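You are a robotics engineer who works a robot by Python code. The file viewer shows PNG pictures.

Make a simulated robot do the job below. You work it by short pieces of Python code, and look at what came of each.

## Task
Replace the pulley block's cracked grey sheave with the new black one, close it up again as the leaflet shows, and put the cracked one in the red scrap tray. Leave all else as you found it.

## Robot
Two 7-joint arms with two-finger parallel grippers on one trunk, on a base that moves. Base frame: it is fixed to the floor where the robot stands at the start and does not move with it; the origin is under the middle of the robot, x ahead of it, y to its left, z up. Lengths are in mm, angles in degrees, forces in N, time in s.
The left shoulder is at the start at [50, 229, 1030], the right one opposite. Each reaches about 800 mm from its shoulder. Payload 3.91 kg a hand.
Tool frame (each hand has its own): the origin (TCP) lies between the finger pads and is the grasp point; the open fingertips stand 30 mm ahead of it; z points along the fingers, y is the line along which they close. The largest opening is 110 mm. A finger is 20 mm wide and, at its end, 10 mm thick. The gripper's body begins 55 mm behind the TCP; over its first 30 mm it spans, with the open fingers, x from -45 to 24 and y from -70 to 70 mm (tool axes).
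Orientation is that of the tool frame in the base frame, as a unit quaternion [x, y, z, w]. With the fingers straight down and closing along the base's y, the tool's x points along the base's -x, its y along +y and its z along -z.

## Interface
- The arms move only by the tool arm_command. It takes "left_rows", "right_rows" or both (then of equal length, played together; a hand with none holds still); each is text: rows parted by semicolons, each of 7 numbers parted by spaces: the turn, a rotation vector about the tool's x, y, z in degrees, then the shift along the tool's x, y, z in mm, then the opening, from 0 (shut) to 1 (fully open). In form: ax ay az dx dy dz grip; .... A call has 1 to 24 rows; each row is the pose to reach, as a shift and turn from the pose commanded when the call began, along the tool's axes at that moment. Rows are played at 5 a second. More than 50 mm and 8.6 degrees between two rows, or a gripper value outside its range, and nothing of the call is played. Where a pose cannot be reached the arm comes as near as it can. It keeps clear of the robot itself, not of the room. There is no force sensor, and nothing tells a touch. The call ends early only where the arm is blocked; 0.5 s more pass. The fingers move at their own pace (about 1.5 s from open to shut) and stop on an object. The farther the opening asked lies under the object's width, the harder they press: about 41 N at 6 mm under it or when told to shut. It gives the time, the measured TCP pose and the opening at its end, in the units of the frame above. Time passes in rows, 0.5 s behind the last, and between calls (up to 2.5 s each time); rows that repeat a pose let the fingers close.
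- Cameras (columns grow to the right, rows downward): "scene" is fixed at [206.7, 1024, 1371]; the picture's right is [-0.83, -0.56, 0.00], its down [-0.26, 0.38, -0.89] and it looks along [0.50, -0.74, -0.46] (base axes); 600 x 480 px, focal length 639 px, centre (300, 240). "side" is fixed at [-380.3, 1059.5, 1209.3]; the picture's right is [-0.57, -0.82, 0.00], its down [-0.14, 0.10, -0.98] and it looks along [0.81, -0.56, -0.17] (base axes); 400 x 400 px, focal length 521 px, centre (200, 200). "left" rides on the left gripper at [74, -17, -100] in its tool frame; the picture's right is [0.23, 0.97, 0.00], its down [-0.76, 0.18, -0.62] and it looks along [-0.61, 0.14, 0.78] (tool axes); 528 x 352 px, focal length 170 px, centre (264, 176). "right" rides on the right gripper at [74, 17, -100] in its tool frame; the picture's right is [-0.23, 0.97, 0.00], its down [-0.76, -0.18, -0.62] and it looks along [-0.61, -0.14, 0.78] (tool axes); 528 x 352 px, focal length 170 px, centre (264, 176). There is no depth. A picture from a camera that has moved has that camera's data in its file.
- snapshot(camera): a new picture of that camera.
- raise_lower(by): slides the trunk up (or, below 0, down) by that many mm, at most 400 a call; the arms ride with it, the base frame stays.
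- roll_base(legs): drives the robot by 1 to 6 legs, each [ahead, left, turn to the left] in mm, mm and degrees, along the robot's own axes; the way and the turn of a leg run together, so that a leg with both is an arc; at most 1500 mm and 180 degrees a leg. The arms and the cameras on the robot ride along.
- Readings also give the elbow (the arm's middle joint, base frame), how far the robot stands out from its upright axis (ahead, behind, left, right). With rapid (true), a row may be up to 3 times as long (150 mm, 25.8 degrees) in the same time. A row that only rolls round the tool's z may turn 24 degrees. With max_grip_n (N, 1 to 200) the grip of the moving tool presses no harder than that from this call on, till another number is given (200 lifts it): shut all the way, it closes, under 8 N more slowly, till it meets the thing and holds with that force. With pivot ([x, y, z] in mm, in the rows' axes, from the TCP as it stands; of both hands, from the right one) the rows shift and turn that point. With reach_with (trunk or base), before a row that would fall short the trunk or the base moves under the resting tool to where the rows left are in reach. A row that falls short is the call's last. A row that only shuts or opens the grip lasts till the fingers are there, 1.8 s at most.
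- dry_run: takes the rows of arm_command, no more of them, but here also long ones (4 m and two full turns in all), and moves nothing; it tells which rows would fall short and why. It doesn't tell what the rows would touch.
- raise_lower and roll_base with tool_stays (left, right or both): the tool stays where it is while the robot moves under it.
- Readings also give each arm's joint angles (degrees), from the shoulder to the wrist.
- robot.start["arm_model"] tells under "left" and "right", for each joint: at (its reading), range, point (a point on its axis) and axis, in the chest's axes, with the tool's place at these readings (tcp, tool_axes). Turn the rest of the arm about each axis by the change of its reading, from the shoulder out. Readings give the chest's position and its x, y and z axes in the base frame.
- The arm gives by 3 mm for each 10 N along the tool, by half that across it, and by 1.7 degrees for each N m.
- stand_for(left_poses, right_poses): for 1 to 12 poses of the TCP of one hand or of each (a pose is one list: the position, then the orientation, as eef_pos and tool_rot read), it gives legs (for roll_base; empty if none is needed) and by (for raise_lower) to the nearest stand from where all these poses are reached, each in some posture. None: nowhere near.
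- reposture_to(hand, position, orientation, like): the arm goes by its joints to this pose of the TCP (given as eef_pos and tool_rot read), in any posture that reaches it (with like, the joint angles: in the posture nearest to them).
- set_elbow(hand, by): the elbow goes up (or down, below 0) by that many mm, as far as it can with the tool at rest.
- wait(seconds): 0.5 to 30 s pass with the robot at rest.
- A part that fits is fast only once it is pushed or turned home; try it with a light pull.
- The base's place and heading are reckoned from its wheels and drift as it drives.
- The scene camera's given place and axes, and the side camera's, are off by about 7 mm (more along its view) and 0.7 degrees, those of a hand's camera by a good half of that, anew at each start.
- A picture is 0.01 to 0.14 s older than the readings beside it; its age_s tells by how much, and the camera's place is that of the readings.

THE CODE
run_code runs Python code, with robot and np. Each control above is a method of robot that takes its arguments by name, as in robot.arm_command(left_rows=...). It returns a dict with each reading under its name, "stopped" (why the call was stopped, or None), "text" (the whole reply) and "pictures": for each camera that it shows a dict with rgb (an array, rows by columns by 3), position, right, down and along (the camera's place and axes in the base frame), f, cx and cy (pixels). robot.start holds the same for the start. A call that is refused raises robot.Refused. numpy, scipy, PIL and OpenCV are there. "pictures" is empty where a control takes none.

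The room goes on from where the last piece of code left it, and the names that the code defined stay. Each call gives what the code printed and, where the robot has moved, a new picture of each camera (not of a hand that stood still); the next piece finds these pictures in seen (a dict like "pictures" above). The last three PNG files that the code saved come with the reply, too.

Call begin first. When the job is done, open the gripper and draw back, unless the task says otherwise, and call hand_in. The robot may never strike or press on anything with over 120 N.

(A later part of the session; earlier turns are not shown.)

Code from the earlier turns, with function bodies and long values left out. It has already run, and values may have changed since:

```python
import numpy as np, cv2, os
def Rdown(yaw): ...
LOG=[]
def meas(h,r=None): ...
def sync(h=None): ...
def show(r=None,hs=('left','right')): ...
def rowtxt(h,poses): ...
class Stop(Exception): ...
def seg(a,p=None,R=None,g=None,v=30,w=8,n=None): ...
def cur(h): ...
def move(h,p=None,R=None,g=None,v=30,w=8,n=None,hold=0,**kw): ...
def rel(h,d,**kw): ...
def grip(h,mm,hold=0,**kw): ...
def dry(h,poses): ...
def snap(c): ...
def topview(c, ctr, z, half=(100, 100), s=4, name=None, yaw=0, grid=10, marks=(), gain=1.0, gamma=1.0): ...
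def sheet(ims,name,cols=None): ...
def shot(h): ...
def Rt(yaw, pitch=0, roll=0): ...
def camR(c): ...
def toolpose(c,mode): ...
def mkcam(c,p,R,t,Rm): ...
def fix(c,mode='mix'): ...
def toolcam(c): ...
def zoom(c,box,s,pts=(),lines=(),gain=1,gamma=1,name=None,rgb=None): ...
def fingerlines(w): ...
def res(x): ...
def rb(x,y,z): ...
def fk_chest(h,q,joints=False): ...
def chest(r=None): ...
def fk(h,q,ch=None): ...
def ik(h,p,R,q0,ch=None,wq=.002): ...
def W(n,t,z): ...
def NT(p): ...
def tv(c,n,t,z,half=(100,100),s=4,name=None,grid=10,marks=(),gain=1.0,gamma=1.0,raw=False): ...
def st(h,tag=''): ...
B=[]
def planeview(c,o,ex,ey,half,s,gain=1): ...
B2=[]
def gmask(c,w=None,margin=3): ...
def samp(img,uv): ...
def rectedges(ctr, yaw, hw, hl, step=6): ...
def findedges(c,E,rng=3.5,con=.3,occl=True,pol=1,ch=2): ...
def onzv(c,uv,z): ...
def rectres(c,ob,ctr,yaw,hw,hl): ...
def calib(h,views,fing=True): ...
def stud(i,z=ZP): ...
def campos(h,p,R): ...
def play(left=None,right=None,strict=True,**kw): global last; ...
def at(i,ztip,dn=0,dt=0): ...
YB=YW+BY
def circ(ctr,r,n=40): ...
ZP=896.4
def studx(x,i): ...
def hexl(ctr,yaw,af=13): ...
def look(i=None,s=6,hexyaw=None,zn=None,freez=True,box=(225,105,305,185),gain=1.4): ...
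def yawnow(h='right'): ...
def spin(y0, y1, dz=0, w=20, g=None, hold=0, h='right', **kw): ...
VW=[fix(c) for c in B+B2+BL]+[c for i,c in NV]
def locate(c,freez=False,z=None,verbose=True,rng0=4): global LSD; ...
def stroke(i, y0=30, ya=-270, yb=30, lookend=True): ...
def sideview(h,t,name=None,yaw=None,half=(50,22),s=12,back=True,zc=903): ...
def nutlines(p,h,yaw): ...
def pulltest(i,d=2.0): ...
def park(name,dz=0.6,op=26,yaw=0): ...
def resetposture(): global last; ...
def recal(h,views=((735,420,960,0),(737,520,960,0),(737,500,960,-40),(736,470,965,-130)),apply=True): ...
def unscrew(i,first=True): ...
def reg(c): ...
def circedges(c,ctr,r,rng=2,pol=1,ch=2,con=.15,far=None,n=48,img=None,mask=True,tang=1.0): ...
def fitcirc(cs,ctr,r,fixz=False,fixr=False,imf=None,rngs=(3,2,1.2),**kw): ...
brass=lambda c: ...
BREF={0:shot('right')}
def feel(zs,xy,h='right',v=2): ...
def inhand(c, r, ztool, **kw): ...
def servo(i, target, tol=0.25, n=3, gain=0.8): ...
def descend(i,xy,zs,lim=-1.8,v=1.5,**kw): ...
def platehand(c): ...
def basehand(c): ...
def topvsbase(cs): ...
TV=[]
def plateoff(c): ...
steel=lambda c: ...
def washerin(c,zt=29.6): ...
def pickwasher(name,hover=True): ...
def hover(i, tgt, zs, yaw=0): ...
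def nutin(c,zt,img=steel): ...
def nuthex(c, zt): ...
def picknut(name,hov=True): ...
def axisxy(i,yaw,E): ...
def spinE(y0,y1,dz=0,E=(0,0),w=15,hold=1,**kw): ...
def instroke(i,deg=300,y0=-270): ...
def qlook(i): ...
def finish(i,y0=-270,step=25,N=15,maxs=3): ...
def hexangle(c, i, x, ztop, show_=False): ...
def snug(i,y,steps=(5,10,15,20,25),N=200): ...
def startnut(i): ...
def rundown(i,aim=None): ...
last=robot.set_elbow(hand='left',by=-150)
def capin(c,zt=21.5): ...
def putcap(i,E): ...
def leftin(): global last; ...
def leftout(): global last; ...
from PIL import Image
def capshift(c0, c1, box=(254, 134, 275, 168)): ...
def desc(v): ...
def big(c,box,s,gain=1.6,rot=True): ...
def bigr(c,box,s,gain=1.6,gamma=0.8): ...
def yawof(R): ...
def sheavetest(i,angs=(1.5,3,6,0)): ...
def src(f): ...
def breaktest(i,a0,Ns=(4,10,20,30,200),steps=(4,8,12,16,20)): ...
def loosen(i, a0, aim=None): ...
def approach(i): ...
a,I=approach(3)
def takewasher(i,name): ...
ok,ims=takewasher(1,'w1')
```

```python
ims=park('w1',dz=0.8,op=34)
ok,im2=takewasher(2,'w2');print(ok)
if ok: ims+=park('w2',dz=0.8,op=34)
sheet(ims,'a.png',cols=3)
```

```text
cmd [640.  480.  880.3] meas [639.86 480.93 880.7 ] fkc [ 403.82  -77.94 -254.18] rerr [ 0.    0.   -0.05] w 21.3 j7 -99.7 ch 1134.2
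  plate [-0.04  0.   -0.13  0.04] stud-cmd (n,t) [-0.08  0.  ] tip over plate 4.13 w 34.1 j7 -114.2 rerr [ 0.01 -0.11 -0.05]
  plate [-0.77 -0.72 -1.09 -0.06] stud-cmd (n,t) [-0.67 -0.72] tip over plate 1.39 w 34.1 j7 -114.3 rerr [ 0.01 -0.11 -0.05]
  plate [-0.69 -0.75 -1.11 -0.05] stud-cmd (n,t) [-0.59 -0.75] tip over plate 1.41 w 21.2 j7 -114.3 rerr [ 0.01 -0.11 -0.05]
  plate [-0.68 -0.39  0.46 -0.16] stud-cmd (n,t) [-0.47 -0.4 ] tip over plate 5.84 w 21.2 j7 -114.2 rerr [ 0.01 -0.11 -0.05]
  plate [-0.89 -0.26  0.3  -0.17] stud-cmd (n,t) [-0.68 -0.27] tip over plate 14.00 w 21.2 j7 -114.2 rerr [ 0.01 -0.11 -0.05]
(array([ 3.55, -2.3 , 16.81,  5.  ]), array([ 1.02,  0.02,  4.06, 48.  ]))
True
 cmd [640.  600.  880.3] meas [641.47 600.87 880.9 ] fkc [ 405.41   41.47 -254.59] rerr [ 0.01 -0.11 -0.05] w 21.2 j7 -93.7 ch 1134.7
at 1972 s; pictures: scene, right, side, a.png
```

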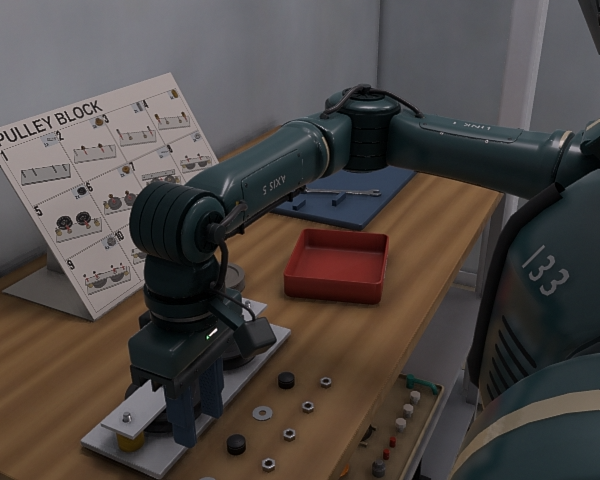

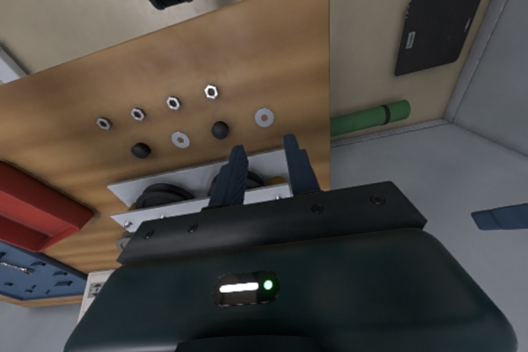

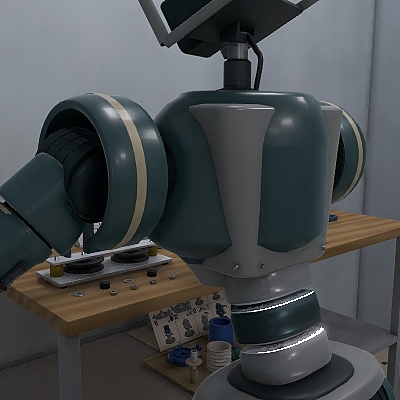

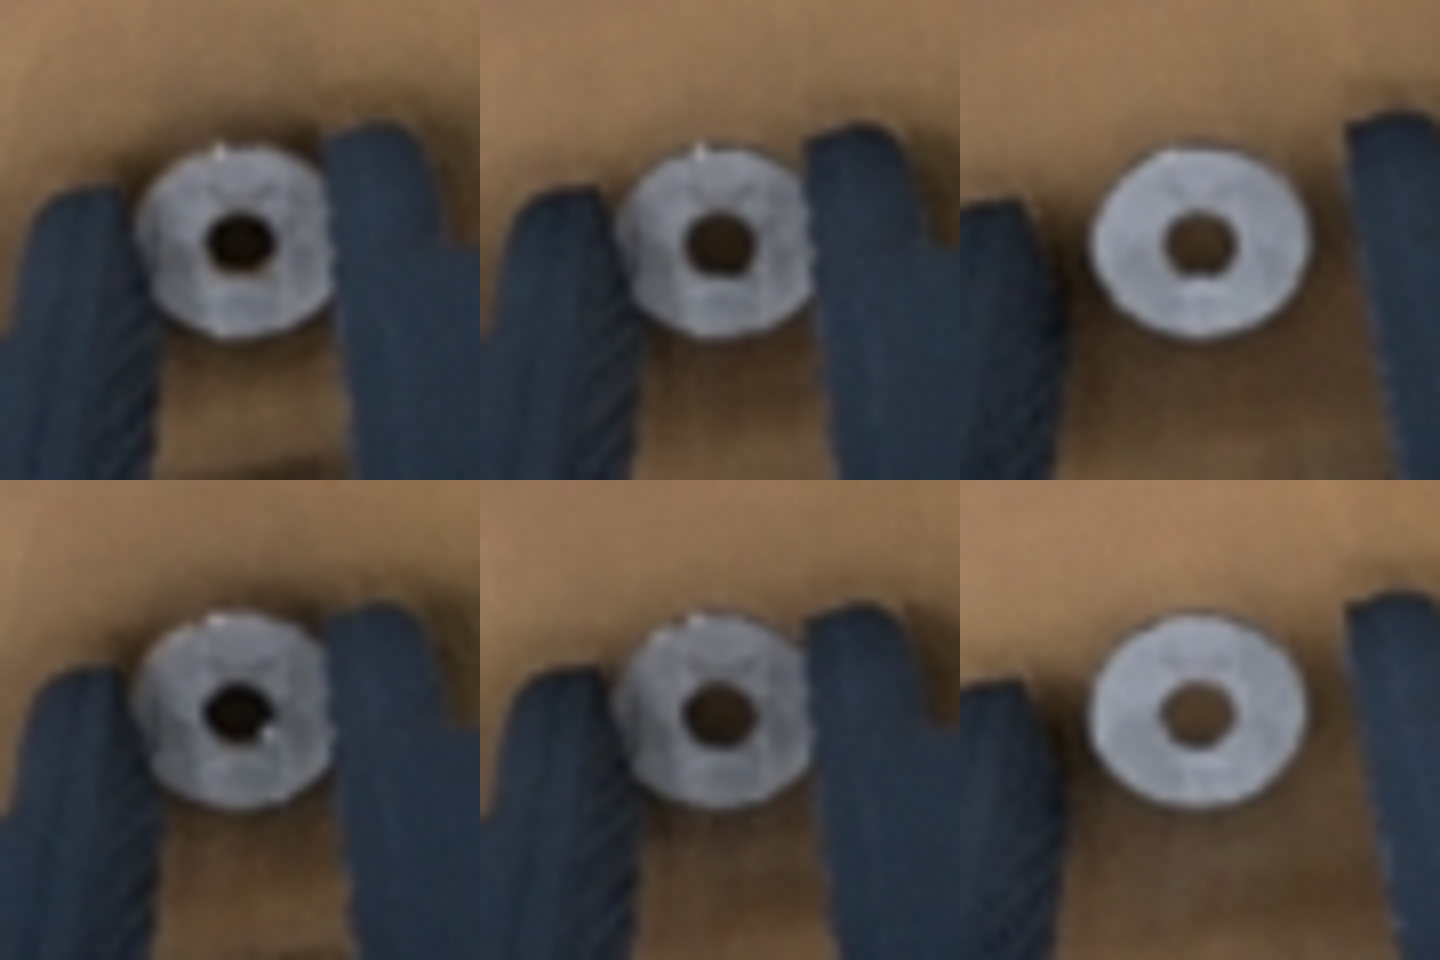

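```python
move('right',W(736.8,472.5,960),Rt(YB-90),g=58/110,hold=1)
move('right',W(736.8,472.5,932.4),v=8,hold=2);c,x,I=look(1)
move('right',W(736.8,472.5,924.4),v=3,hold=2);c,x,I=look(1)
grip('right',34,hold=3);st('right');cP=shot('right');PH0=platehand(cP);print(PH0)
TOPON=False
for z in [925.4,926.4,927.4,929,931,934,937,941]:
    move('right',W(736.8,472.5,z),v=1,hold=2);c=shot('right');print(z,basehand(c))
print(platehand(c))
Image.fromarray(c['rgb']).resize((1056,704),Image.LANCZOS).save('r.png')
```

```text
plate [ 0.15 -0.   -0.5   0.23] stud-cmd (n,t) [ -0.6 -60. ] tip over plate 6.50 w 58.3 j7 -27.4 rerr [0.07 0.25 0.01]
  plate [ 0.07 -0.   -0.59  0.17] stud-cmd (n,t) [ -0.75 -60.  ] tip over plate -1.41 w 58.3 j7 -27.4 rerr [0.08 0.09 0.01]
 cmd [736.8 472.5 924.4] meas [737.36 474.09 924.7 ] fkc [ 501.6   -86.76 -209.65] rerr [0.08 0.09 0.01] w 43.3 j7 -27.4 ch 1134.7
(array([-59.33,  -0.12,   5.04]), array([ 0.19,  0.03, 22.08]), 42)
925.4 (array([ -0.44,   0.01, -28.58]), 'yaw', np.float64(0.37), 'sheave2', array([ 1.04, 60.12]))
926.4 (array([ -0.62,   0.01, -30.21]), 'yaw', np.float64(0.33), 'sheave2', array([ 0.96, 60.11]))
927.4 (array([ -0.74,   0.01, -30.58]), 'yaw', np.float64(0.32), 'sheave2', array([ 0.88, 60.25]))
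929 (array([  0.11,  -0.  , -32.57]), 'yaw', np.float64(0.4), 'sheave2', array([ 1.58, 60.16]))
931 (array([ -0.5 ,   0.01, -34.03]), 'yaw', np.float64(0.41), 'sheave2', array([ 0.97, 60.33]))
934 (array([ -0.23,   0.  , -38.51]), 'yaw', np.float64(0.37), 'sheave2', array([ 1.49, 60.83]))
937 (array([ -0.68,   0.01, -41.9 ]), 'yaw', np.float64(0.31), 'sheave2', array([ 0.91, 60.3 ]))
941 (array([ -0.02,   0.  , -44.86]), 'yaw', np.float64(0.37), 'sheave2', array([ 1.47, 60.21]))
(array([-59.56,   0.07,   4.65]), array([ 0.22,  0.07, 22.07]), 37)
at 1988 s; pictures: scene, right, side, r.png
```

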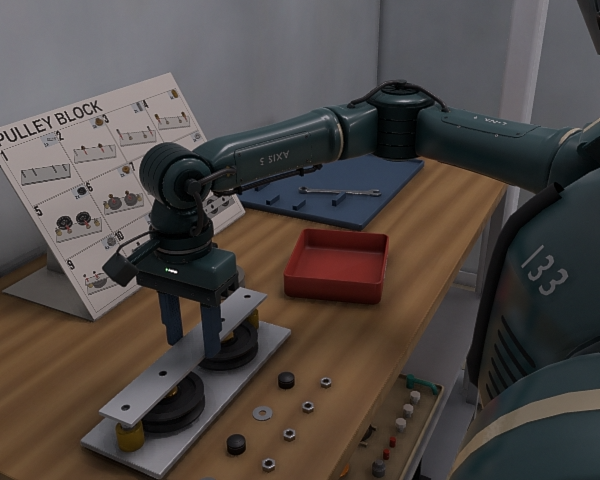

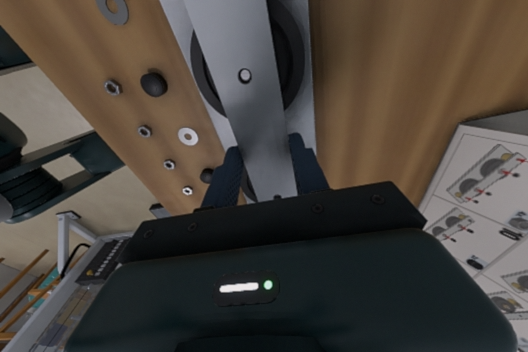

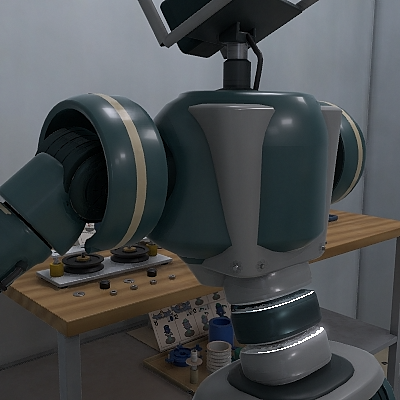

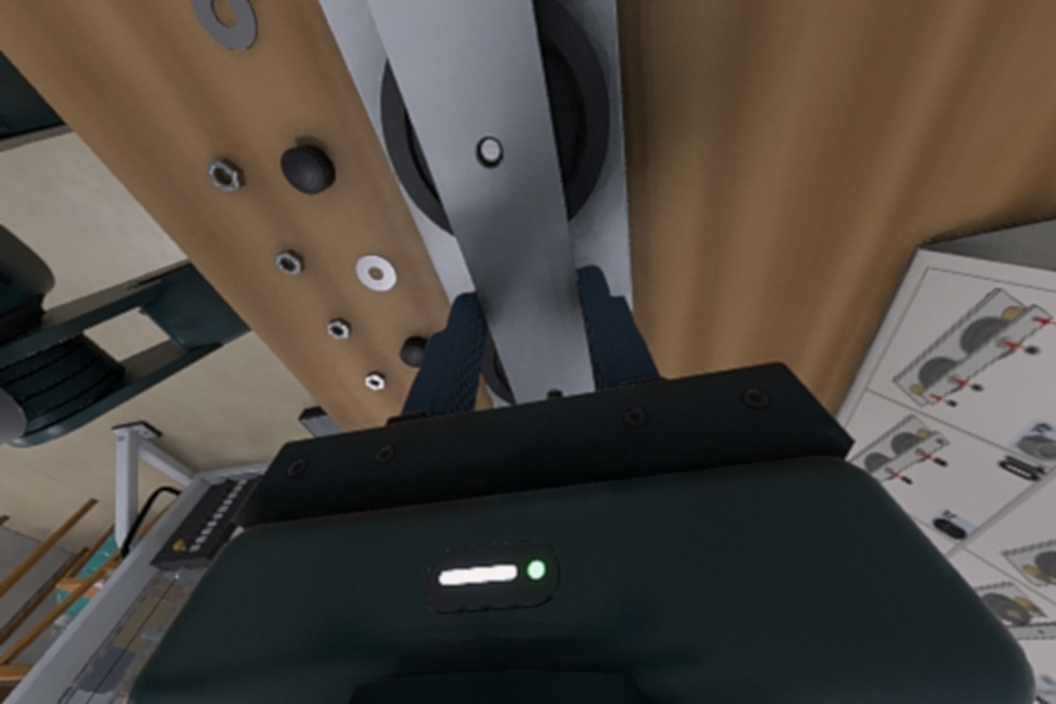

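```python
move('right',W(736.8,472.5,961),v=6,hold=1)
move('right',W(850,472.5,961),v=15,hold=1)
move('right',W(850,472.5,890),v=12,hold=1)
move('right',W(850,472.5,883),v=2.5,hold=1)
move('right',W(850,472.5,881.0),v=1,hold=2);st('right')
grip('right',58,hold=3)
move('right',W(850,472.5,896),v=5);move('right',W(850,472.5,966),v=20)
move('right',W(735.8,412.5,960),Rt(YB),g=40/110,v=20,hold=1)
move('right',W(735.8,412.5,930),v=8,hold=2);c,x,I=look(1,box=(225,105,305,185),s=10,gain=1.6)
I.save('a.png')
for k in list(range(350,368))+list(range(415,441)):
    e=LOG[k]
    if e[0]=='right':
        pc=NT(e[1][0]);pm=NT(e[2][0]);print(k,'%.1f %.1f %.1f dz %.1f y%.1f'%(*pc,pm[2]-pc[2],yawof(e[1][1])),end=' | ')
print(BREF if not isinstance(BREF,dict) or 'rgb' not in BREF else 'pic') if not isinstance(BREF,list) else print(desc(BREF))
```

```text
[148, 150, 159]],

       ...,

       [[112, 116, 125],
        [112, 116, 124],
        [112, 116, 124],
        ...,
        [106, 110, 116],
        [106, 110, 116],
        [107, 111, 117]],

       [[112, 116, 125],
        [112, 116, 124],
        [111, 115, 123],
        ...,
        [106, 109, 115],
        [107, 111, 117],
        [106, 110, 116]],

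       [[109, 114, 123],
        [111, 115, 124],
        [110, 114, 122],
        ...,
        [106, 110, 116],
        [107, 111, 117],
        [106, 110, 116]]], shape=(352, 528, 3), dtype=uint8), 'cmd': (array([670.99, 511.06, 917.93]), Rotation.from_matrix(array([[-0.99, -0.12, -0.  ],
                            [-0.12,  0.99, -0.  ],
                            [ 0.  ,  0.  , -1.  ]]))), 'meas': (array([670.7, 511.5, 918.1]), Rotation.from_matrix(array([[-0.99, -0.12, -0.  ],
                            [-0.12,  0.99, -0.  ],
                            [ 0.  ,  0.  , -1.  ]]))), 'hand': 'right', 'w': 26.6, 'q': [89.1, 34.0, -93.5, 90.7, -90.7, 86.1, -121.6]}, 4: {'position': array([ 596.5,  520.5, 1021.9]), 'right': array([ 0.11,  0.99, -0.  ]), 'down': array([ 0.78, -0.09,  0.62]), 'along': array([ 0.62, -0.07, -0.78]), 'f': 170.2, 'cx': 264.0, 'cy': 176.0, 'age_s': 0.088, 'rgb': array([[[ 19,  20,  22],
        [ 18,  19,  21],
        [ 19,  20,  21],
        ...,
        [158, 162, 171],
        [158, 161, 170],
        [160, 162, 170]],

       [[ 19,  19,  22],
        [ 18,  19,  21],
        [ 17,  18,  20],
        ...,
        [155, 158, 167],
        [154, 157, 166],
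        [154, 157, 166]],

       [[ 22,  22,  25],
        [ 20,  20,  22],
        [ 19,  19,  21],
        ...,
        [152, 154, 163],
        [153, 155, 165],
        [152, 154, 164]],

       ...,

       [[115, 119, 127],
        [115, 119, 128],
        [115, 119, 128],
        ...,
        [111, 115, 120],
        [110, 114, 119],
        [109, 114, 118]],

       [[115, 119, 127],
        [115, 119, 128],
        [115, 118, 127],
        ...,
        [110, 115, 119],
        [110, 115, 119],
        [110, 115, 120]],

       [[113, 118, 126],
        [115, 119, 128],
        [116, 120, 128],
        ...,
        [110, 114, 118],
        [110, 114, 119],
        [110, 115, 119]]], shape=(352, 528, 3), dtype=uint8), 'cmd': (array([670.99, 511.06, 921.93]), Rotation.from_matrix(array([[-0.99, -0.12, -0.  ],
                            [-0.12,  0.99, -0.  ],
                            [ 0.  ,  0.  , -1.  ]]))), 'meas': (array([670.2, 511.4, 921.8]), Rotation.from_matrix(array([[-0.99, -0.12, -0.  ],
                            [-0.12,  0.99, -0.  ],
                            [ 0.  ,  0.  , -1.  ]]))), 'hand': 'right', 'w': 26.6, 'q': [89.4, 34.0, -93.3, 90.6, -90.5, 86.5, -121.7]}, 12: {'position': array([ 596.2,  518.8, 1029.1]), 'right': array([ 0.11,  0.99, -0.  ]), 'down': array([ 0.78, -0.09,  0.62]), 'along': array([ 0.62, -0.07, -0.78]), 'f': 170.2, 'cx': 264.0, 'cy': 176.0, 'age_s': 0.091, 'rgb': array([[[ 39,  40,  41],
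        [ 38,  39,  41],
        [ 37,  38,  40],
        ...,
        [149, 149, 156],
        [146, 139, 141],
        [106,  91,  86]],

       [[ 41,  40,  41],
        [ 39,  39,  41],
        [ 36,  38,  39],
        ...,
        [148, 146, 151],
        [132, 122, 120],
        [103,  85,  74]],

       [[ 46,  41,  40],
        [ 40,  38,  38],
        [ 37,  37,  38],
        ...,
        [142, 137, 139],
        [114, 101,  92],
        [103,  82,  65]],

       ...,

       [[106, 109, 118],
        [107, 110, 119],
        [107, 111, 119],
        ...,
        [101, 104, 110],
        [102, 106, 111],
        [102, 105, 110]],

       [[106, 108, 117],
        [107, 109, 118],
        [106, 109, 117],
        ...,
        [102, 105, 110],
        [100, 104, 110],
        [101, 105, 110]],

       [[107, 108, 116],
        [108, 109, 117],
        [107, 109, 117],
        ...,
        [101, 105, 109],
        [102, 106, 110],
        [101, 105, 109]]], shape=(352, 528, 3), dtype=uint8), 'cmd': (array([670.99, 511.06, 929.93]), Rotation.from_matrix(array([[-0.99, -0.12, -0.  ],
                            [-0.12,  0.99, -0.  ],
                            [ 0.  ,  0.  , -1.  ]]))), 'meas': (array([671.6, 510.7, 929.7]), Rotation.from_matrix(array([[-0.99, -0.12, -0.  ],
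                            [-0.12,  0.99, -0.  ],
                            [ 0.  ,  0.  , -1.  ]]))), 'hand': 'right', 'w': 26.6, 'q': [90.1, 34.1, -92.8, 90.7, -89.9, 87.3, -121.7]}, 24: {'position': array([ 595.6,  519.7, 1041. ]), 'right': array([ 0.11,  0.99, -0.  ]), 'down': array([ 0.78, -0.09,  0.62]), 'along': array([ 0.62, -0.07, -0.78]), 'f': 170.2, 'cx': 264.0, 'cy': 176.0, 'age_s': 0.094, 'rgb': array([[[ 91,  70,  52],
        [ 92,  70,  52],
        [ 92,  71,  51],
        ...,
        [127,  98,  66],
        [125,  97,  64],
        [127,  99,  66]],

       [[ 92,  71,  52],
        [ 93,  72,  52],
        [ 92,  71,  51],
        ...,
        [127,  98,  66],
        [127,  99,  66],
        [126,  99,  66]],

       [[ 90,  69,  50],
        [ 90,  70,  50],
        [ 91,  70,  49],
        ...,
        [128,  99,  67],
        [128, 100,  67],
        [127,  99,  67]],

       ...,

       [[115, 118, 129],
        [115, 120, 130],
        [114, 118, 128],
        ...,
        [108, 113, 118],
        [111, 116, 121],
        [109, 113, 119]],

       [[115, 118, 128],
        [115, 119, 128],
        [115, 119, 129],
        ...,
        [109, 114, 119],
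        [109, 114, 119],
        [109, 114, 119]],

       [[114, 119, 128],
        [114, 117, 127],
        [115, 119, 129],
        ...,
        [110, 114, 120],
        [111, 114, 121],
        [110, 114, 120]]], shape=(352, 528, 3), dtype=uint8), 'cmd': (array([670.99, 511.06, 941.93]), Rotation.from_matrix(array([[-0.99, -0.12, -0.  ],
                            [-0.12,  0.99, -0.  ],
                            [ 0.  ,  0.  , -1.  ]]))), 'meas': (array([671.2, 511.8, 942.6]), Rotation.from_matrix(array([[-0.99, -0.12, -0.  ],
                            [-0.12,  0.99, -0.  ],
                            [ 0.  ,  0.  , -1.  ]]))), 'hand': 'right', 'w': 26.6, 'q': [91.2, 34.1, -92.1, 90.8, -89.0, 88.6, -121.6]}, 36: {'position': array([ 597.3,  519.4, 1054.2]), 'right': array([0.11, 0.99, 0.  ]), 'down': array([ 0.78, -0.09,  0.62]), 'along': array([ 0.62, -0.07, -0.78]), 'f': 170.2, 'cx': 264.0, 'cy': 176.0, 'age_s': 0.098, 'rgb': array([[[ 85,  65,  46],
        [ 86,  66,  46],
        [ 87,  68,  47],
        ...,
        [128,  99,  67],
        [127, 100,  67],
        [126, 100,  67]],

       [[ 86,  65,  47],
        [ 86,  65,  47],
        [ 86,  66,  47],
        ...,
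        [128,  99,  67],
        [128, 101,  68],
        [127, 101,  68]],

       [[ 86,  64,  47],
        [ 85,  64,  46],
        [ 86,  65,  46],
        ...,
        [128, 100,  68],
        [128, 101,  67],
        [127, 101,  67]],

       ...,

       [[114, 119, 129],
        [115, 119, 128],
        [115, 119, 128],
        ...,
        [108, 114, 119],
        [110, 115, 120],
        [110, 115, 120]],

       [[113, 118, 129],
        [113, 117, 127],
        [115, 118, 128],
        ...,
        [110, 116, 121],
        [109, 115, 120],
        [110, 114, 120]],

       [[113, 118, 130],
        [115, 119, 130],
        [115, 118, 129],
        ...,
        [108, 114, 120],
        [109, 114, 120],
        [111, 114, 121]]], shape=(352, 528, 3), dtype=uint8), 'cmd': (array([670.99, 511.06, 953.93]), Rotation.from_matrix(array([[-0.99, -0.12, -0.  ],
                            [-0.12,  0.99, -0.  ],
                            [ 0.  ,  0.  , -1.  ]]))), 'meas': (array([672. , 510.5, 953.8]), Rotation.from_matrix(array([[-0.99, -0.12, -0.  ],
                            [-0.12,  0.99, -0.  ],
                            [ 0.  ,  0.  , -1.  ]]))), 'hand': 'right', 'w': 26.6, 'q': [92.2, 34.1, -91.5, 90.7, -88.1, 89.8, -121.7]}}
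at 2002 s; pictures: scene, right, side, a.png
```

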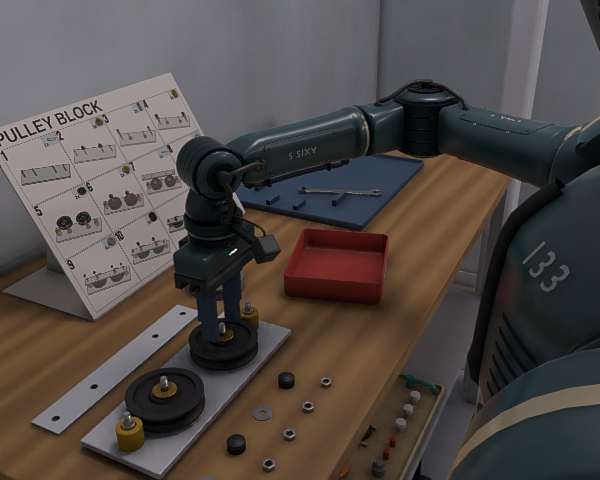

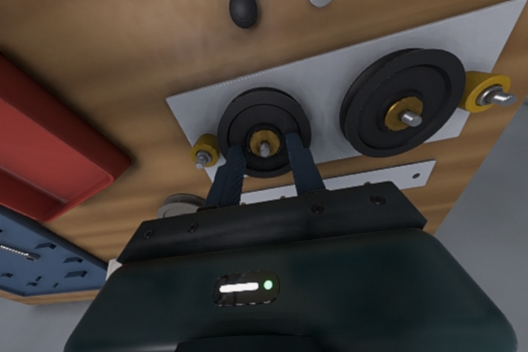

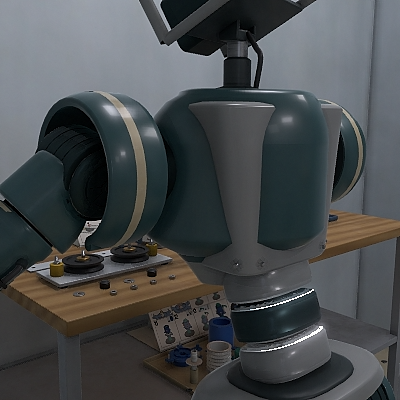

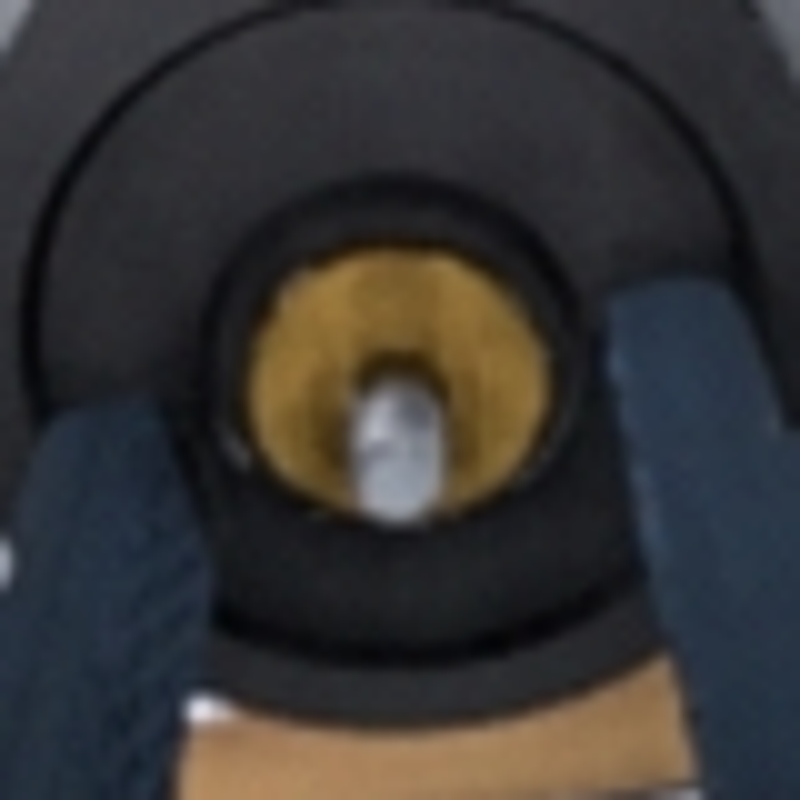

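```python
def bushpull(i):
    s=stud(i)[:2]
    move('right',W(*s,926),g=38/110,v=4,hold=3)
    move('right',W(*s,918.8),v=2,hold=2)
    grip('right',18,hold=4);c,x=qlook(i);h0=918.8-(x[2]-ZP);print('w',last['right_grip_width'],'h0 %.2f'%h0);o=[]
    for d in [0.0,0.4,0.8,1.2,1.6,2.0]:
        move('right',W(*s,h0+d),v=1,hold=2);c,x=qlook(i);o.append('%.1f: %.2f'%(d,d-(x[2]-ZP)))
        if d-(x[2]-ZP)>0.7: break
    print('cmd: rise',o)
    move('right',W(*s,h0-0.5),v=1,hold=2);grip('right',38,hold=3);move('right',W(*s,926),v=3,hold=1)
def press(xy,z0,mm,op,N=40,hold=5):
    grip('right',op,hold=4)
    move('right',W(*xy,z0+1),v=2,hold=2);c,x=qlook(1);print('before %.2f'%(z0+1-(x[2]-ZP)))
    move('right',W(*xy,z0-2),v=1,hold=2);c,x=qlook(1);zc=z0-2-(x[2]-ZP);print('contact %.2f'%zc)
    move('right',W(*xy,zc-0.3*N),v=1.5,hold=hold);st('right');cP=shot('right')
    move('right',W(*xy,zc-2),v=2.5,hold=3);c,x=qlook(1);print('after %.2f'%(zc-2-(x[2]-ZP)))
    move('right',W(*xy,z0+5),v=2.5,hold=1)
    return zoom(cP,(235,120,295,180),7,gain=1.6)
bushpull(1)
I=press(stud(1)[:2],921.7,0,12)
bushpull(1)
c,x,I2=look(1,box=(235,120,295,180),s=7,gain=1.6)
sheet([I,I2],'a.png')
```

```text
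w 26.8 h0 918.99
cmd: rise ['0.0: 0.00', '0.4: 0.90']
before 923.32
contact 922.03
 cmd [735.81 412.51 910.03] meas [735.57 413.25 920.9 ] fkc [ 499.93 -146.11 -216.42] rerr [ 0.03 -0.46 -0.17] w 11.6 j7 -121.8 ch 1137.5
after 922.13
w 26.5 h0 919.74
cmd: rise ['0.0: 1.00']
  plate [ 0.16 -0.53  0.02  0.02] stud-cmd (n,t) [ 0.18 -0.53] tip over plate -0.42 w 37.6 j7 -121.8 rerr [ 0.01 -0.11 -0.28]
at 2026 s; pictures: scene, right, side, a.png
```

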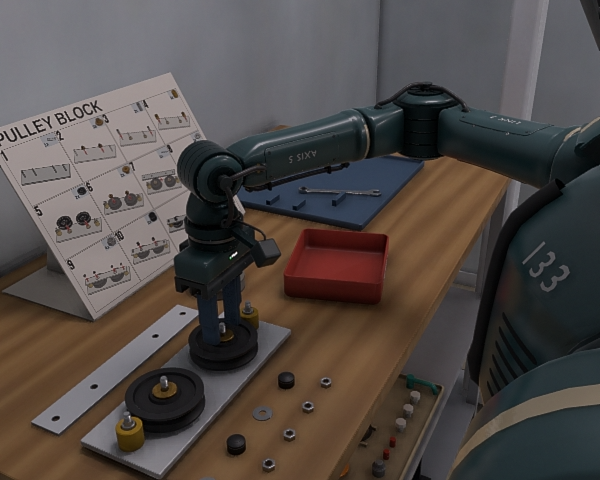

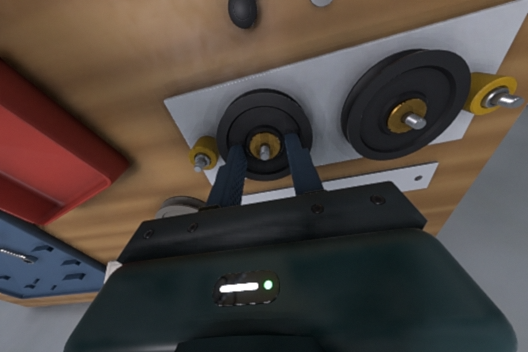

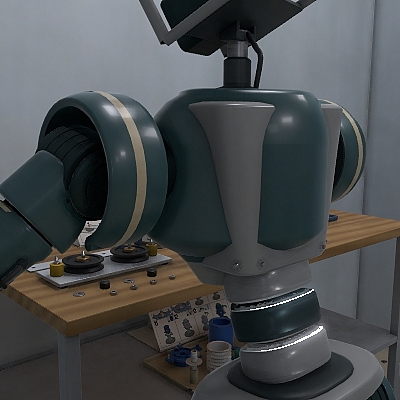

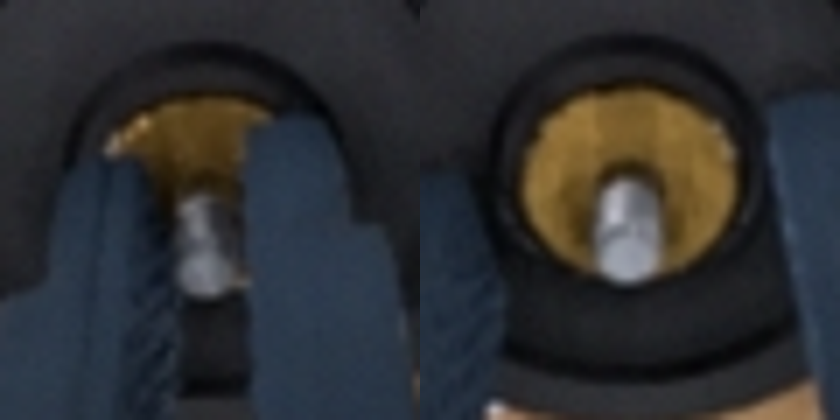

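```python
def bushpull2(i):
    s=stud(i)[:2]
    move('right',W(*s,926),g=38/110,v=4,hold=3)
    move('right',W(*s,918.8),v=2,hold=2)
    grip('right',18,hold=4);c,x=qlook(i);h0=918.8-(x[2]-ZP);print('w',last['right_grip_width'],'h0 %.2f'%h0);o=[]
    for d in [0.1,0.2,0.3,0.4,0.5,0.6,0.8,1.0,1.2]:
        move('right',W(*s,918.8+d),v=1,hold=2);c,x=qlook(i);r=918.8+d-(x[2]-ZP)-h0;o.append('%.1f: %.2f'%(d,r))
        if r>0.3: break
    print('cmd: rise',o)
    move('right',W(*s,918.0),v=1,hold=2);grip('right',38,hold=3);move('right',W(*s,926),v=3,hold=1)
I=press(stud(1)[:2],921.9,0,12,N=45)
bushpull2(1)
```

```text
before 923.78
contact 922.13
 cmd [735.81 412.51 908.63] meas [736.55 413.72 922.5 ] fkc [ 500.69 -146.46 -216.35] rerr [ 0.03 -0.46 -0.17] w 11.5 j7 -121.9 ch 1136.5
after 922.15
w 26.8 h0 919.37
cmd: rise ['0.1: -0.00', '0.2: 0.00', '0.3: -0.01', '0.4: -0.01', '0.5: 0.94']
at 2046 s; pictures: scene, side
```

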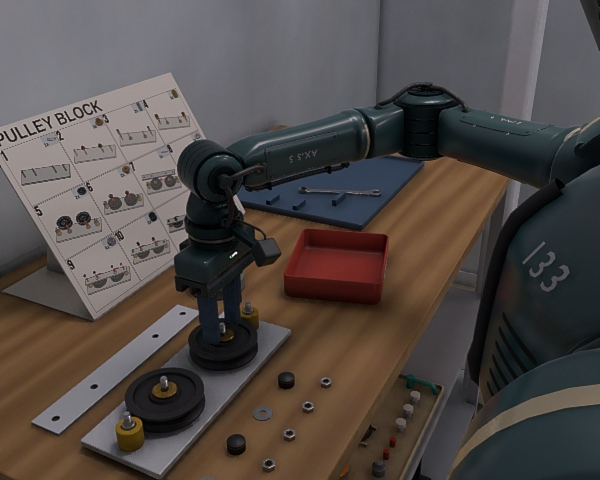

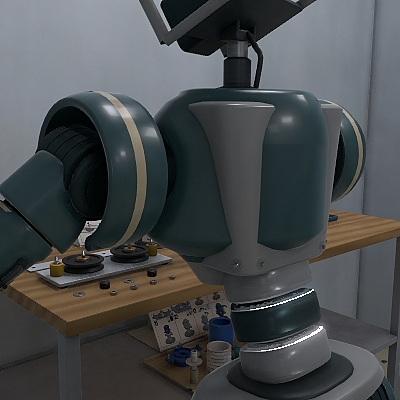

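```python
move('right',W(*stud(1)[:2],950),v=8);move('right',None,Rt(YB-90),g=72/110,hold=2)
move('right',W(*stud(1)[:2],925),v=6,hold=1)
I0=press(stud(1)[:2],918.1,0,72,N=40)
move('right',W(*stud(1)[:2],950),v=8);move('right',None,Rt(YB),g=14/110,hold=2)
move('right',W(*stud(1)[:2],944),v=3,hold=2);look(1)
move('right',W(*stud(1)[:2],927),v=3,hold=1)
I1=press(stud(1)[:2],921.9,0,13,N=45)
move('right',W(*stud(1)[:2],952),v=5);move('right',W(*stud(2)[:2],952),g=16/110,v=20,hold=2)
move('right',W(*stud(2)[:2],944),v=3,hold=2);look(2)
move('right',W(*stud(2)[:2],927),v=3,hold=1)
I2=press(stud(2)[:2],921.9,0,14,N=40)
move('right',W(*stud(2)[:2],960),v=5,hold=1)
sheet([I0,I1,I2],'a.png')
```

```text
before 919.63
contact 918.33
 cmd [735.81 412.51 906.33] meas [735.54 413.05 916.6 ] fkc [ 500.34 -146.69 -222.53] rerr [-0.07 -0.25  0.01] w 71.7 j7 -32.0 ch 1140.2
after 918.25
  plate [ 0.03  0.38  0.42 -0.11] stud-cmd (n,t) [-0.08  0.39] tip over plate 17.18 w 13.8 j7 -121.8 rerr [ 0.12 -0.11 -0.17]
before 923.70
contact 922.07
 cmd [735.81 412.51 908.57] meas [736.56 412.4  922.2 ] fkc [ 500.67 -146.73 -222.22] rerr [ 0.14 -0.34 -0.17] w 13.8 j7 -121.9 ch 1143.6
after 922.27
  plate [-1.03 -0.41 -0.28 -0.11] stud-cmd (n,t) [-0.91 -0.41] tip over plate 17.88 w 15.8 j7 -114.1 rerr [ 0.12 -0.11 -0.28]
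before 923.13
contact 922.11
 cmd [737.79 532.49 910.11] meas [738.78 533.07 921.8 ] fkc [ 503.7   -25.66 -221.82] rerr [ 0.13 -0.22 -0.17] w 13.4 j7 -114.3 ch 1144.1
after 921.81
at 2092 s; pictures: scene, right, side, a.png
```

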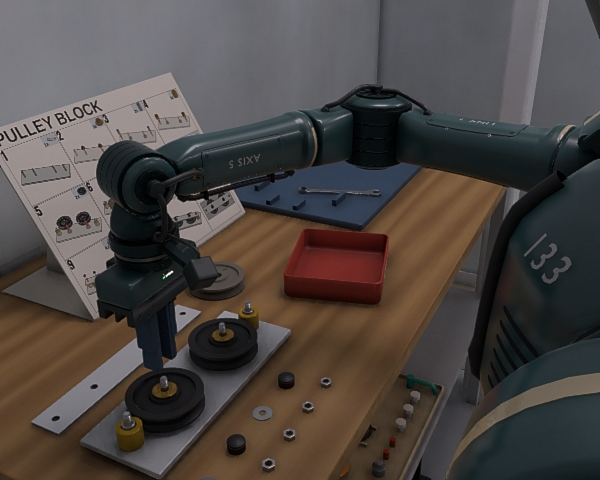

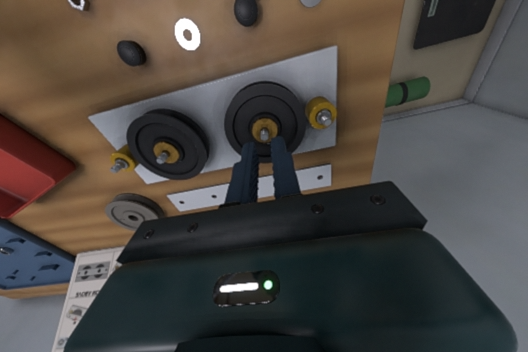

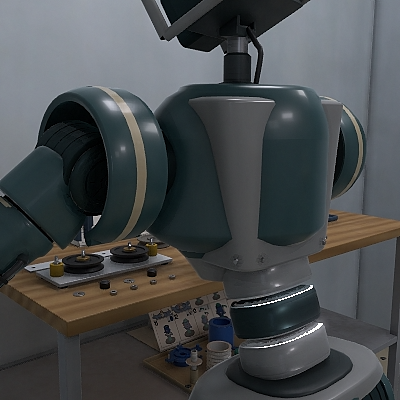

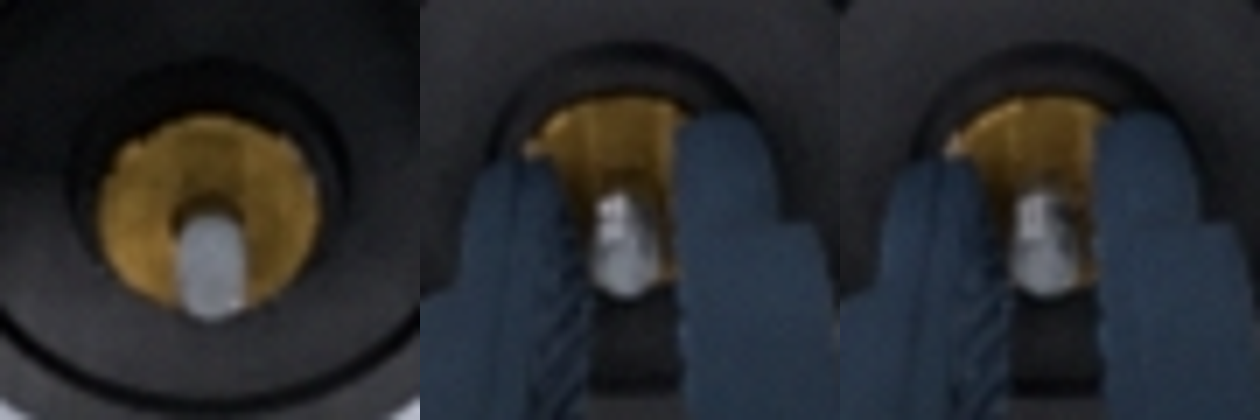

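```python
resetposture();recal('right')
move('right',W(850,472.5,965),Rt(YB-90),g=58/110,v=20,hold=1)
move('right',W(850,472.5,890),v=15,hold=1)
move('right',W(850,472.5,881.0),v=2,hold=2)
grip('right',34,hold=3);st('right')
move('right',W(850,472.5,891),v=2);move('right',W(850,472.5,961),v=12,hold=1)
move('right',W(736.8,472.5,961),v=15,hold=1)
for z in [950,946,943,941]:
    move('right',W(736.8,472.5,z),v=3,hold=2);c=shot('right');print(z,basehand(c))
print(platehand(c))
sheet([zoom(c,(205,35,285,115),8,gain=1.5)],'a.png')
```

```text
left p [628.9 977.3 959.6] err [-1.23  0.09 -0.4 ] rerr [-0.17  0.13 -0.15] w 109.9 q [14.4, 48.6, -11.4, 120.8, -154.6, 62.9, -146.6]
right p [656.9 630.2 962. ] err [0.39 0.21 2.  ] rerr [ 0.13 -0.22 -0.28] w 13.4 q [97.9, 14.3, -99.1, 79.2, -81.1, 84.3, -114.6]
plate d(n,t,z,yaw) [ 0.06 -1.08 -0.17 -0.04] sd [0.05 0.05 0.06 0.03] 0 119
plate d(n,t,z,yaw) [-0.3  -0.74 -1.1  -0.22] sd [0.06 0.06 0.07 0.03] 0 118
plate d(n,t,z,yaw) [-0.29 -0.47 -0.39 -0.05] sd [0.05 0.06 0.08 0.04] 0 85
plate d(n,t,z,yaw) [ 0.22 -0.52 -0.7   0.05] sd [0.07 0.08 0.1  0.05] 0 85
mean [-0.08 -0.7  -0.59 -0.06]
 cmd [850.  472.5 881. ] meas [849.85 471.92 880.9 ] fkc [ 614.52  -88.26 -259.66] rerr [0.15 0.17 0.08] w 43.6 j7 -54.2 ch 1139.7
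950 (array([ -0.83,   0.01, -52.95]), 'yaw', np.float64(0.36), 'sheave2', array([ 0.73, 61.4 ]))
946 (array([ -0.73,   0.01, -49.32]), 'yaw', np.float64(0.35), 'sheave2', array([ 0.88, 60.78]))
943 (array([ -0.73,   0.01, -46.49]), 'yaw', np.float64(0.38), 'sheave2', array([ 0.82, 60.83]))
941 (array([ -0.84,   0.01, -44.79]), 'yaw', np.float64(0.35), 'sheave2', array([ 0.82, 60.78]))
(array([-60.53,  -0.06,   4.73]), array([ 0.17,  0.08, 22.16]), 37)
at 2115 s; pictures: scene, right, side, a.png
```

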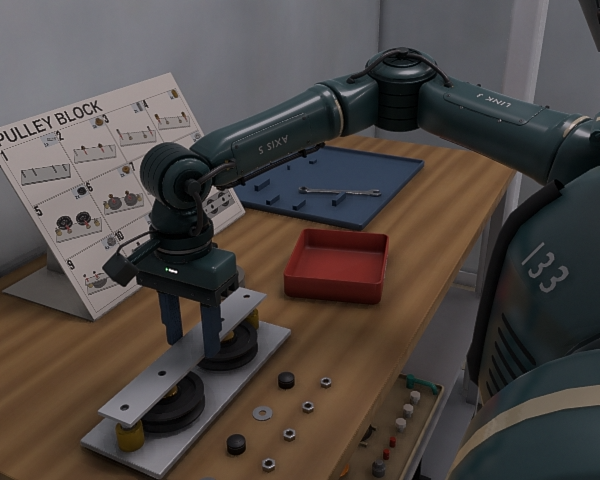

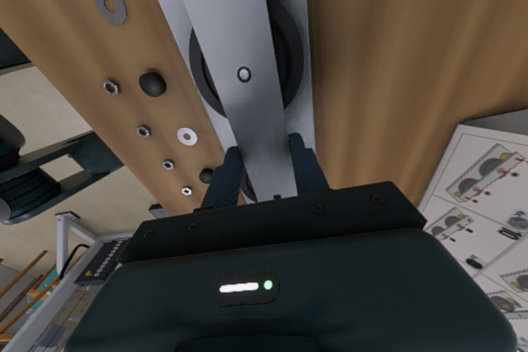

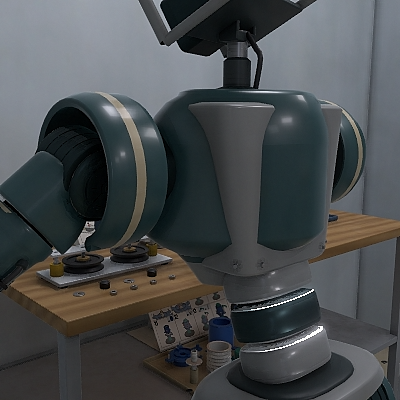

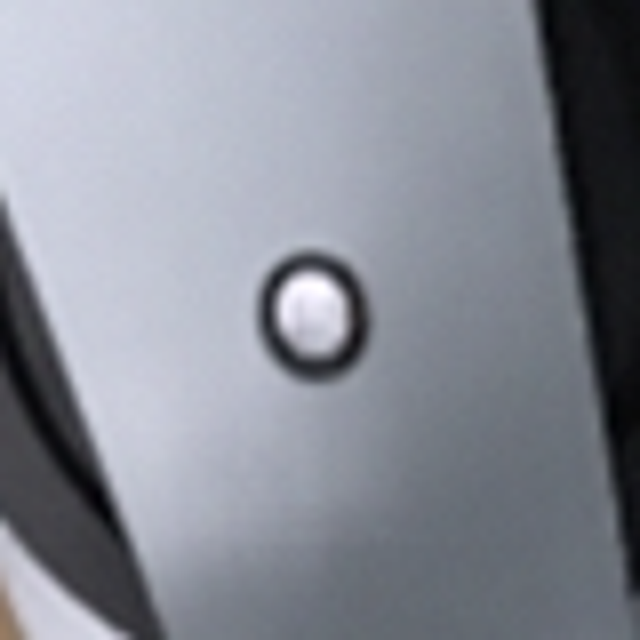

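```python
xy=(736.5,472.6);okp=True
for z in [939,937.5,935.5,932.5,929,926,924.4,923.2]:
    move('right',W(*xy,z),v=1,hold=2);c=shot('right');b=basehand(c);h=ZP-b[0][2];print(z,'at %.1f'%h,b)
    if h-z>1.8: okp=False;break
print(platehand(c),okp)
```

```text
939 at 939.2 (array([  0.15,  -0.1 , -42.81]), 'yaw', np.float64(0.39), 'sheave2', array([ 1.67, 60.41]))
937.5 at 937.5 (array([ -0.09,  -0.09, -41.07]), 'yaw', np.float64(0.39), 'sheave2', array([ 1.48, 60.47]))
935.5 at 935.5 (array([  0.47,  -0.1 , -39.11]), 'yaw', np.float64(0.4), 'sheave2', array([ 2.02, 60.92]))
932.5 at 932.2 (array([ -0.3 ,  -0.09, -35.84]), 'yaw', np.float64(0.35), 'sheave2', array([ 1.25, 61.15]))
929 at 929.4 (array([ -0.28,  -0.09, -32.97]), 'yaw', np.float64(0.38), 'sheave2', array([ 1.27, 60.49]))
926 at 926.4 (array([ -0.4 ,  -0.09, -29.97]), 'yaw', np.float64(0.37), 'sheave2', array([ 1.11, 61.13]))
924.4 at 924.5 (array([ -0.59,  -0.09, -28.09]), 'yaw', np.float64(0.38), 'sheave2', array([ 1.04, 60.86]))
923.2 at 924.4 (array([  0.33,  -0.1 , -28.01]), 'yaw', np.float64(0.35), 'sheave2', array([ 1.83, 60.47]))
(array([-60.14,   0.04,   5.15]), array([ 0.1 ,  0.03, 22.18]), 41) True
at 2123 s; pictures: scene, right, side
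```

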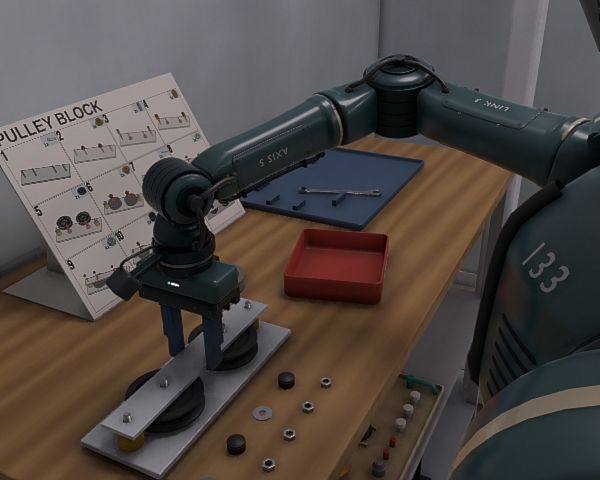

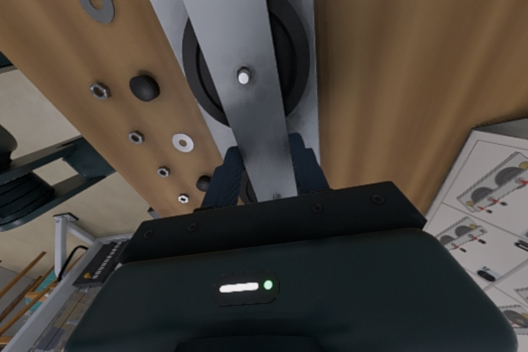

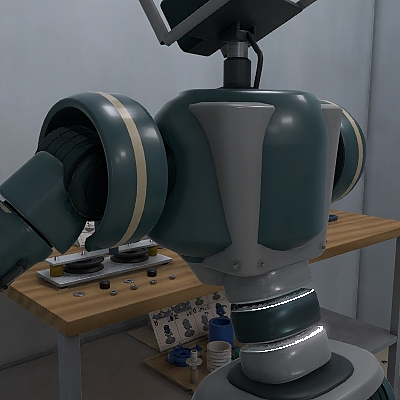

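```python
xy=np.array([736.5,472.6])
for k in range(6):
    b=basehand(shot('right'));e=np.array([b[0][0]+0.45,b[4][1]-60.9]);print(k,xy,e,ZP-b[0][2])
    if np.abs(e).max()<0.3: break
    xy=xy+0.6*e
    move('right',W(*xy,925.2),v=1,hold=1);move('right',W(*xy,924.2),v=1,hold=2)
grip('right',58,hold=3)
move('right',W(*xy,940),v=5);TOPON=False
cs=[]
for n,t,z,yw in [(736,470,965,-180),(737,530,965,0),(735,440,965,0),(785,470,955,0)]:
    move('right',W(n,t,z),Rt(YB+yw),hold=2);cs.append(reg(fix(shot('right'))))
print('top vs base',topvsbase(cs))
TOPON=True
```

```text
0 [736.5 472.6] [ 0.77 -0.44] 924.4100425372994
1 [736.96 472.34] [ 0.44 -0.14] 924.5311636322971
2 [737.23 472.26] [-0.01  0.4 ] 924.5528673511214
3 [737.22 472.49] [-0.04  0.44] 924.5803277512438
4 [737.2  472.76] [ 0.07 -0.22] 924.5853040687947
top vs base [0.53 0.56 0.35 0.02]
at 2142 s; pictures: scene, right, side
```

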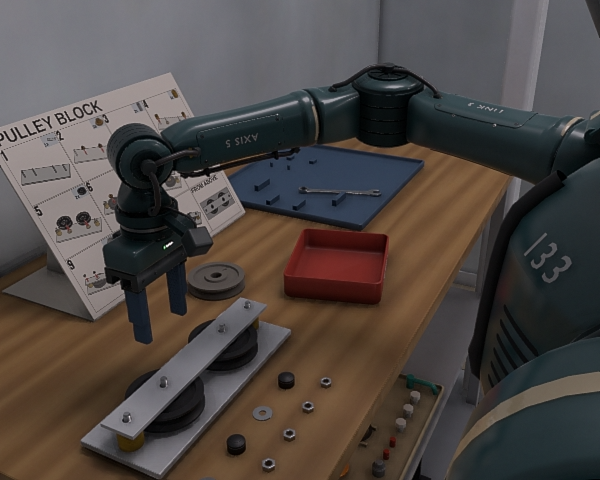

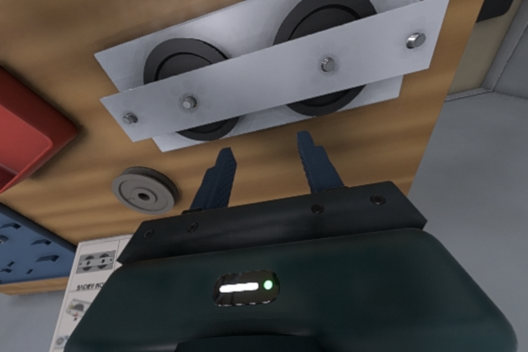

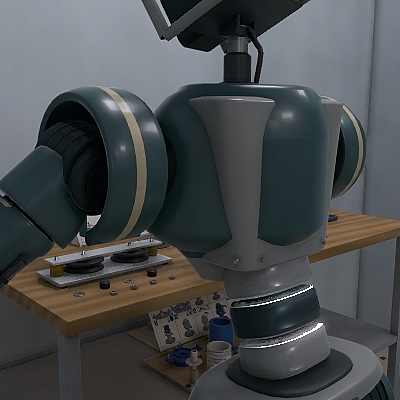

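```python
TOPON=False
for nm,L in [('VW',VW),('B',B),('B2',B2),('TV',TV)]:
    try: print(nm,topvsbase([reg(fix(c)) for c in L]))
    except Exception as e: print(nm,'err',e)
cs2=[]
for c in [VW[k] for k in (1,2,5,6,8,9)]:
    p,R=c['cmd'];print(np.round(NT(p),1),round(yawof(R),1),end='; ')
TOPON=True
```

```text
VW [0.1  0.07 0.14 0.  ]
B [ 0.13  0.05 -0.06 -0.  ]
B2 [-0.   -0.12 -0.01  0.02]
TV [ 0.71  0.04  0.32 -0.01]
[735. 440. 975.] 1.0; [738. 530. 975.] 1.0; [735. 400. 965.] -47.0; [735. 400. 965.] -89.0; [736. 470. 965.] -179.0; [737. 545. 965.] -137.0;
at 2142 s; pictures: none, as the robot has not moved
```

```python
def topoff():
    global TOPON
    TOPON=False;cs=[]
    for n,t,z,yw in [(736,470,965,-180),(737,530,965,0),(735,440,965,0),(785,470,955,0)]:
        move('right',W(n,t,z),Rt(YB+yw),hold=2);cs.append(reg(fix(shot('right'))))
    TOPON=True;return topvsbase(cs)
TOPON=False
move('right',W(737,472.5,955),Rt(YB-90),g=58/110,hold=1)
xy=np.array([737.2,472.7])
move('right',W(*xy,924.4),v=4,hold=2)
grip('right',34,hold=3)
b0=basehand(shot('right'));print(b0)
tg=np.array([b0[0][0]+0.45,b0[4][1]+0.5])
for k in range(8):
    b=basehand(shot('right'));e=np.array([b[0][0],b[4][1]])-tg;print(k,xy,e,ZP-b[0][2])
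    if np.abs(e).max()<0.22: break
    xy=xy+0.6*e
    move('right',W(*xy,925.2),v=1,hold=1);move('right',W(*xy,924.2),v=1,hold=2)
grip('right',58,hold=3)
move('right',W(*xy,940),v=5)
print('top vs base',topoff())
```

```text
(array([ -0.37,  -0.2 , -28.54]), 'yaw', np.float64(0.39), 'sheave2', array([ 1.21, 60.94]))
0 [737.2 472.7] [-0.46 -0.5 ] 924.9434867144083
1 [736.93 472.4 ] [-0.46 -0.51] 924.9274664858991
2 [736.65 472.1 ] [ 0.03 -0.32] 924.9348613982307
3 [736.67 471.9 ] [ 0.06 -0.25] 924.9439677741331
4 [736.7  471.75] [ 0.08 -0.22] 924.9359932419477
top vs base [-0.1   0.24  0.36  0.04]
at 2167 s; pictures: scene, side
```

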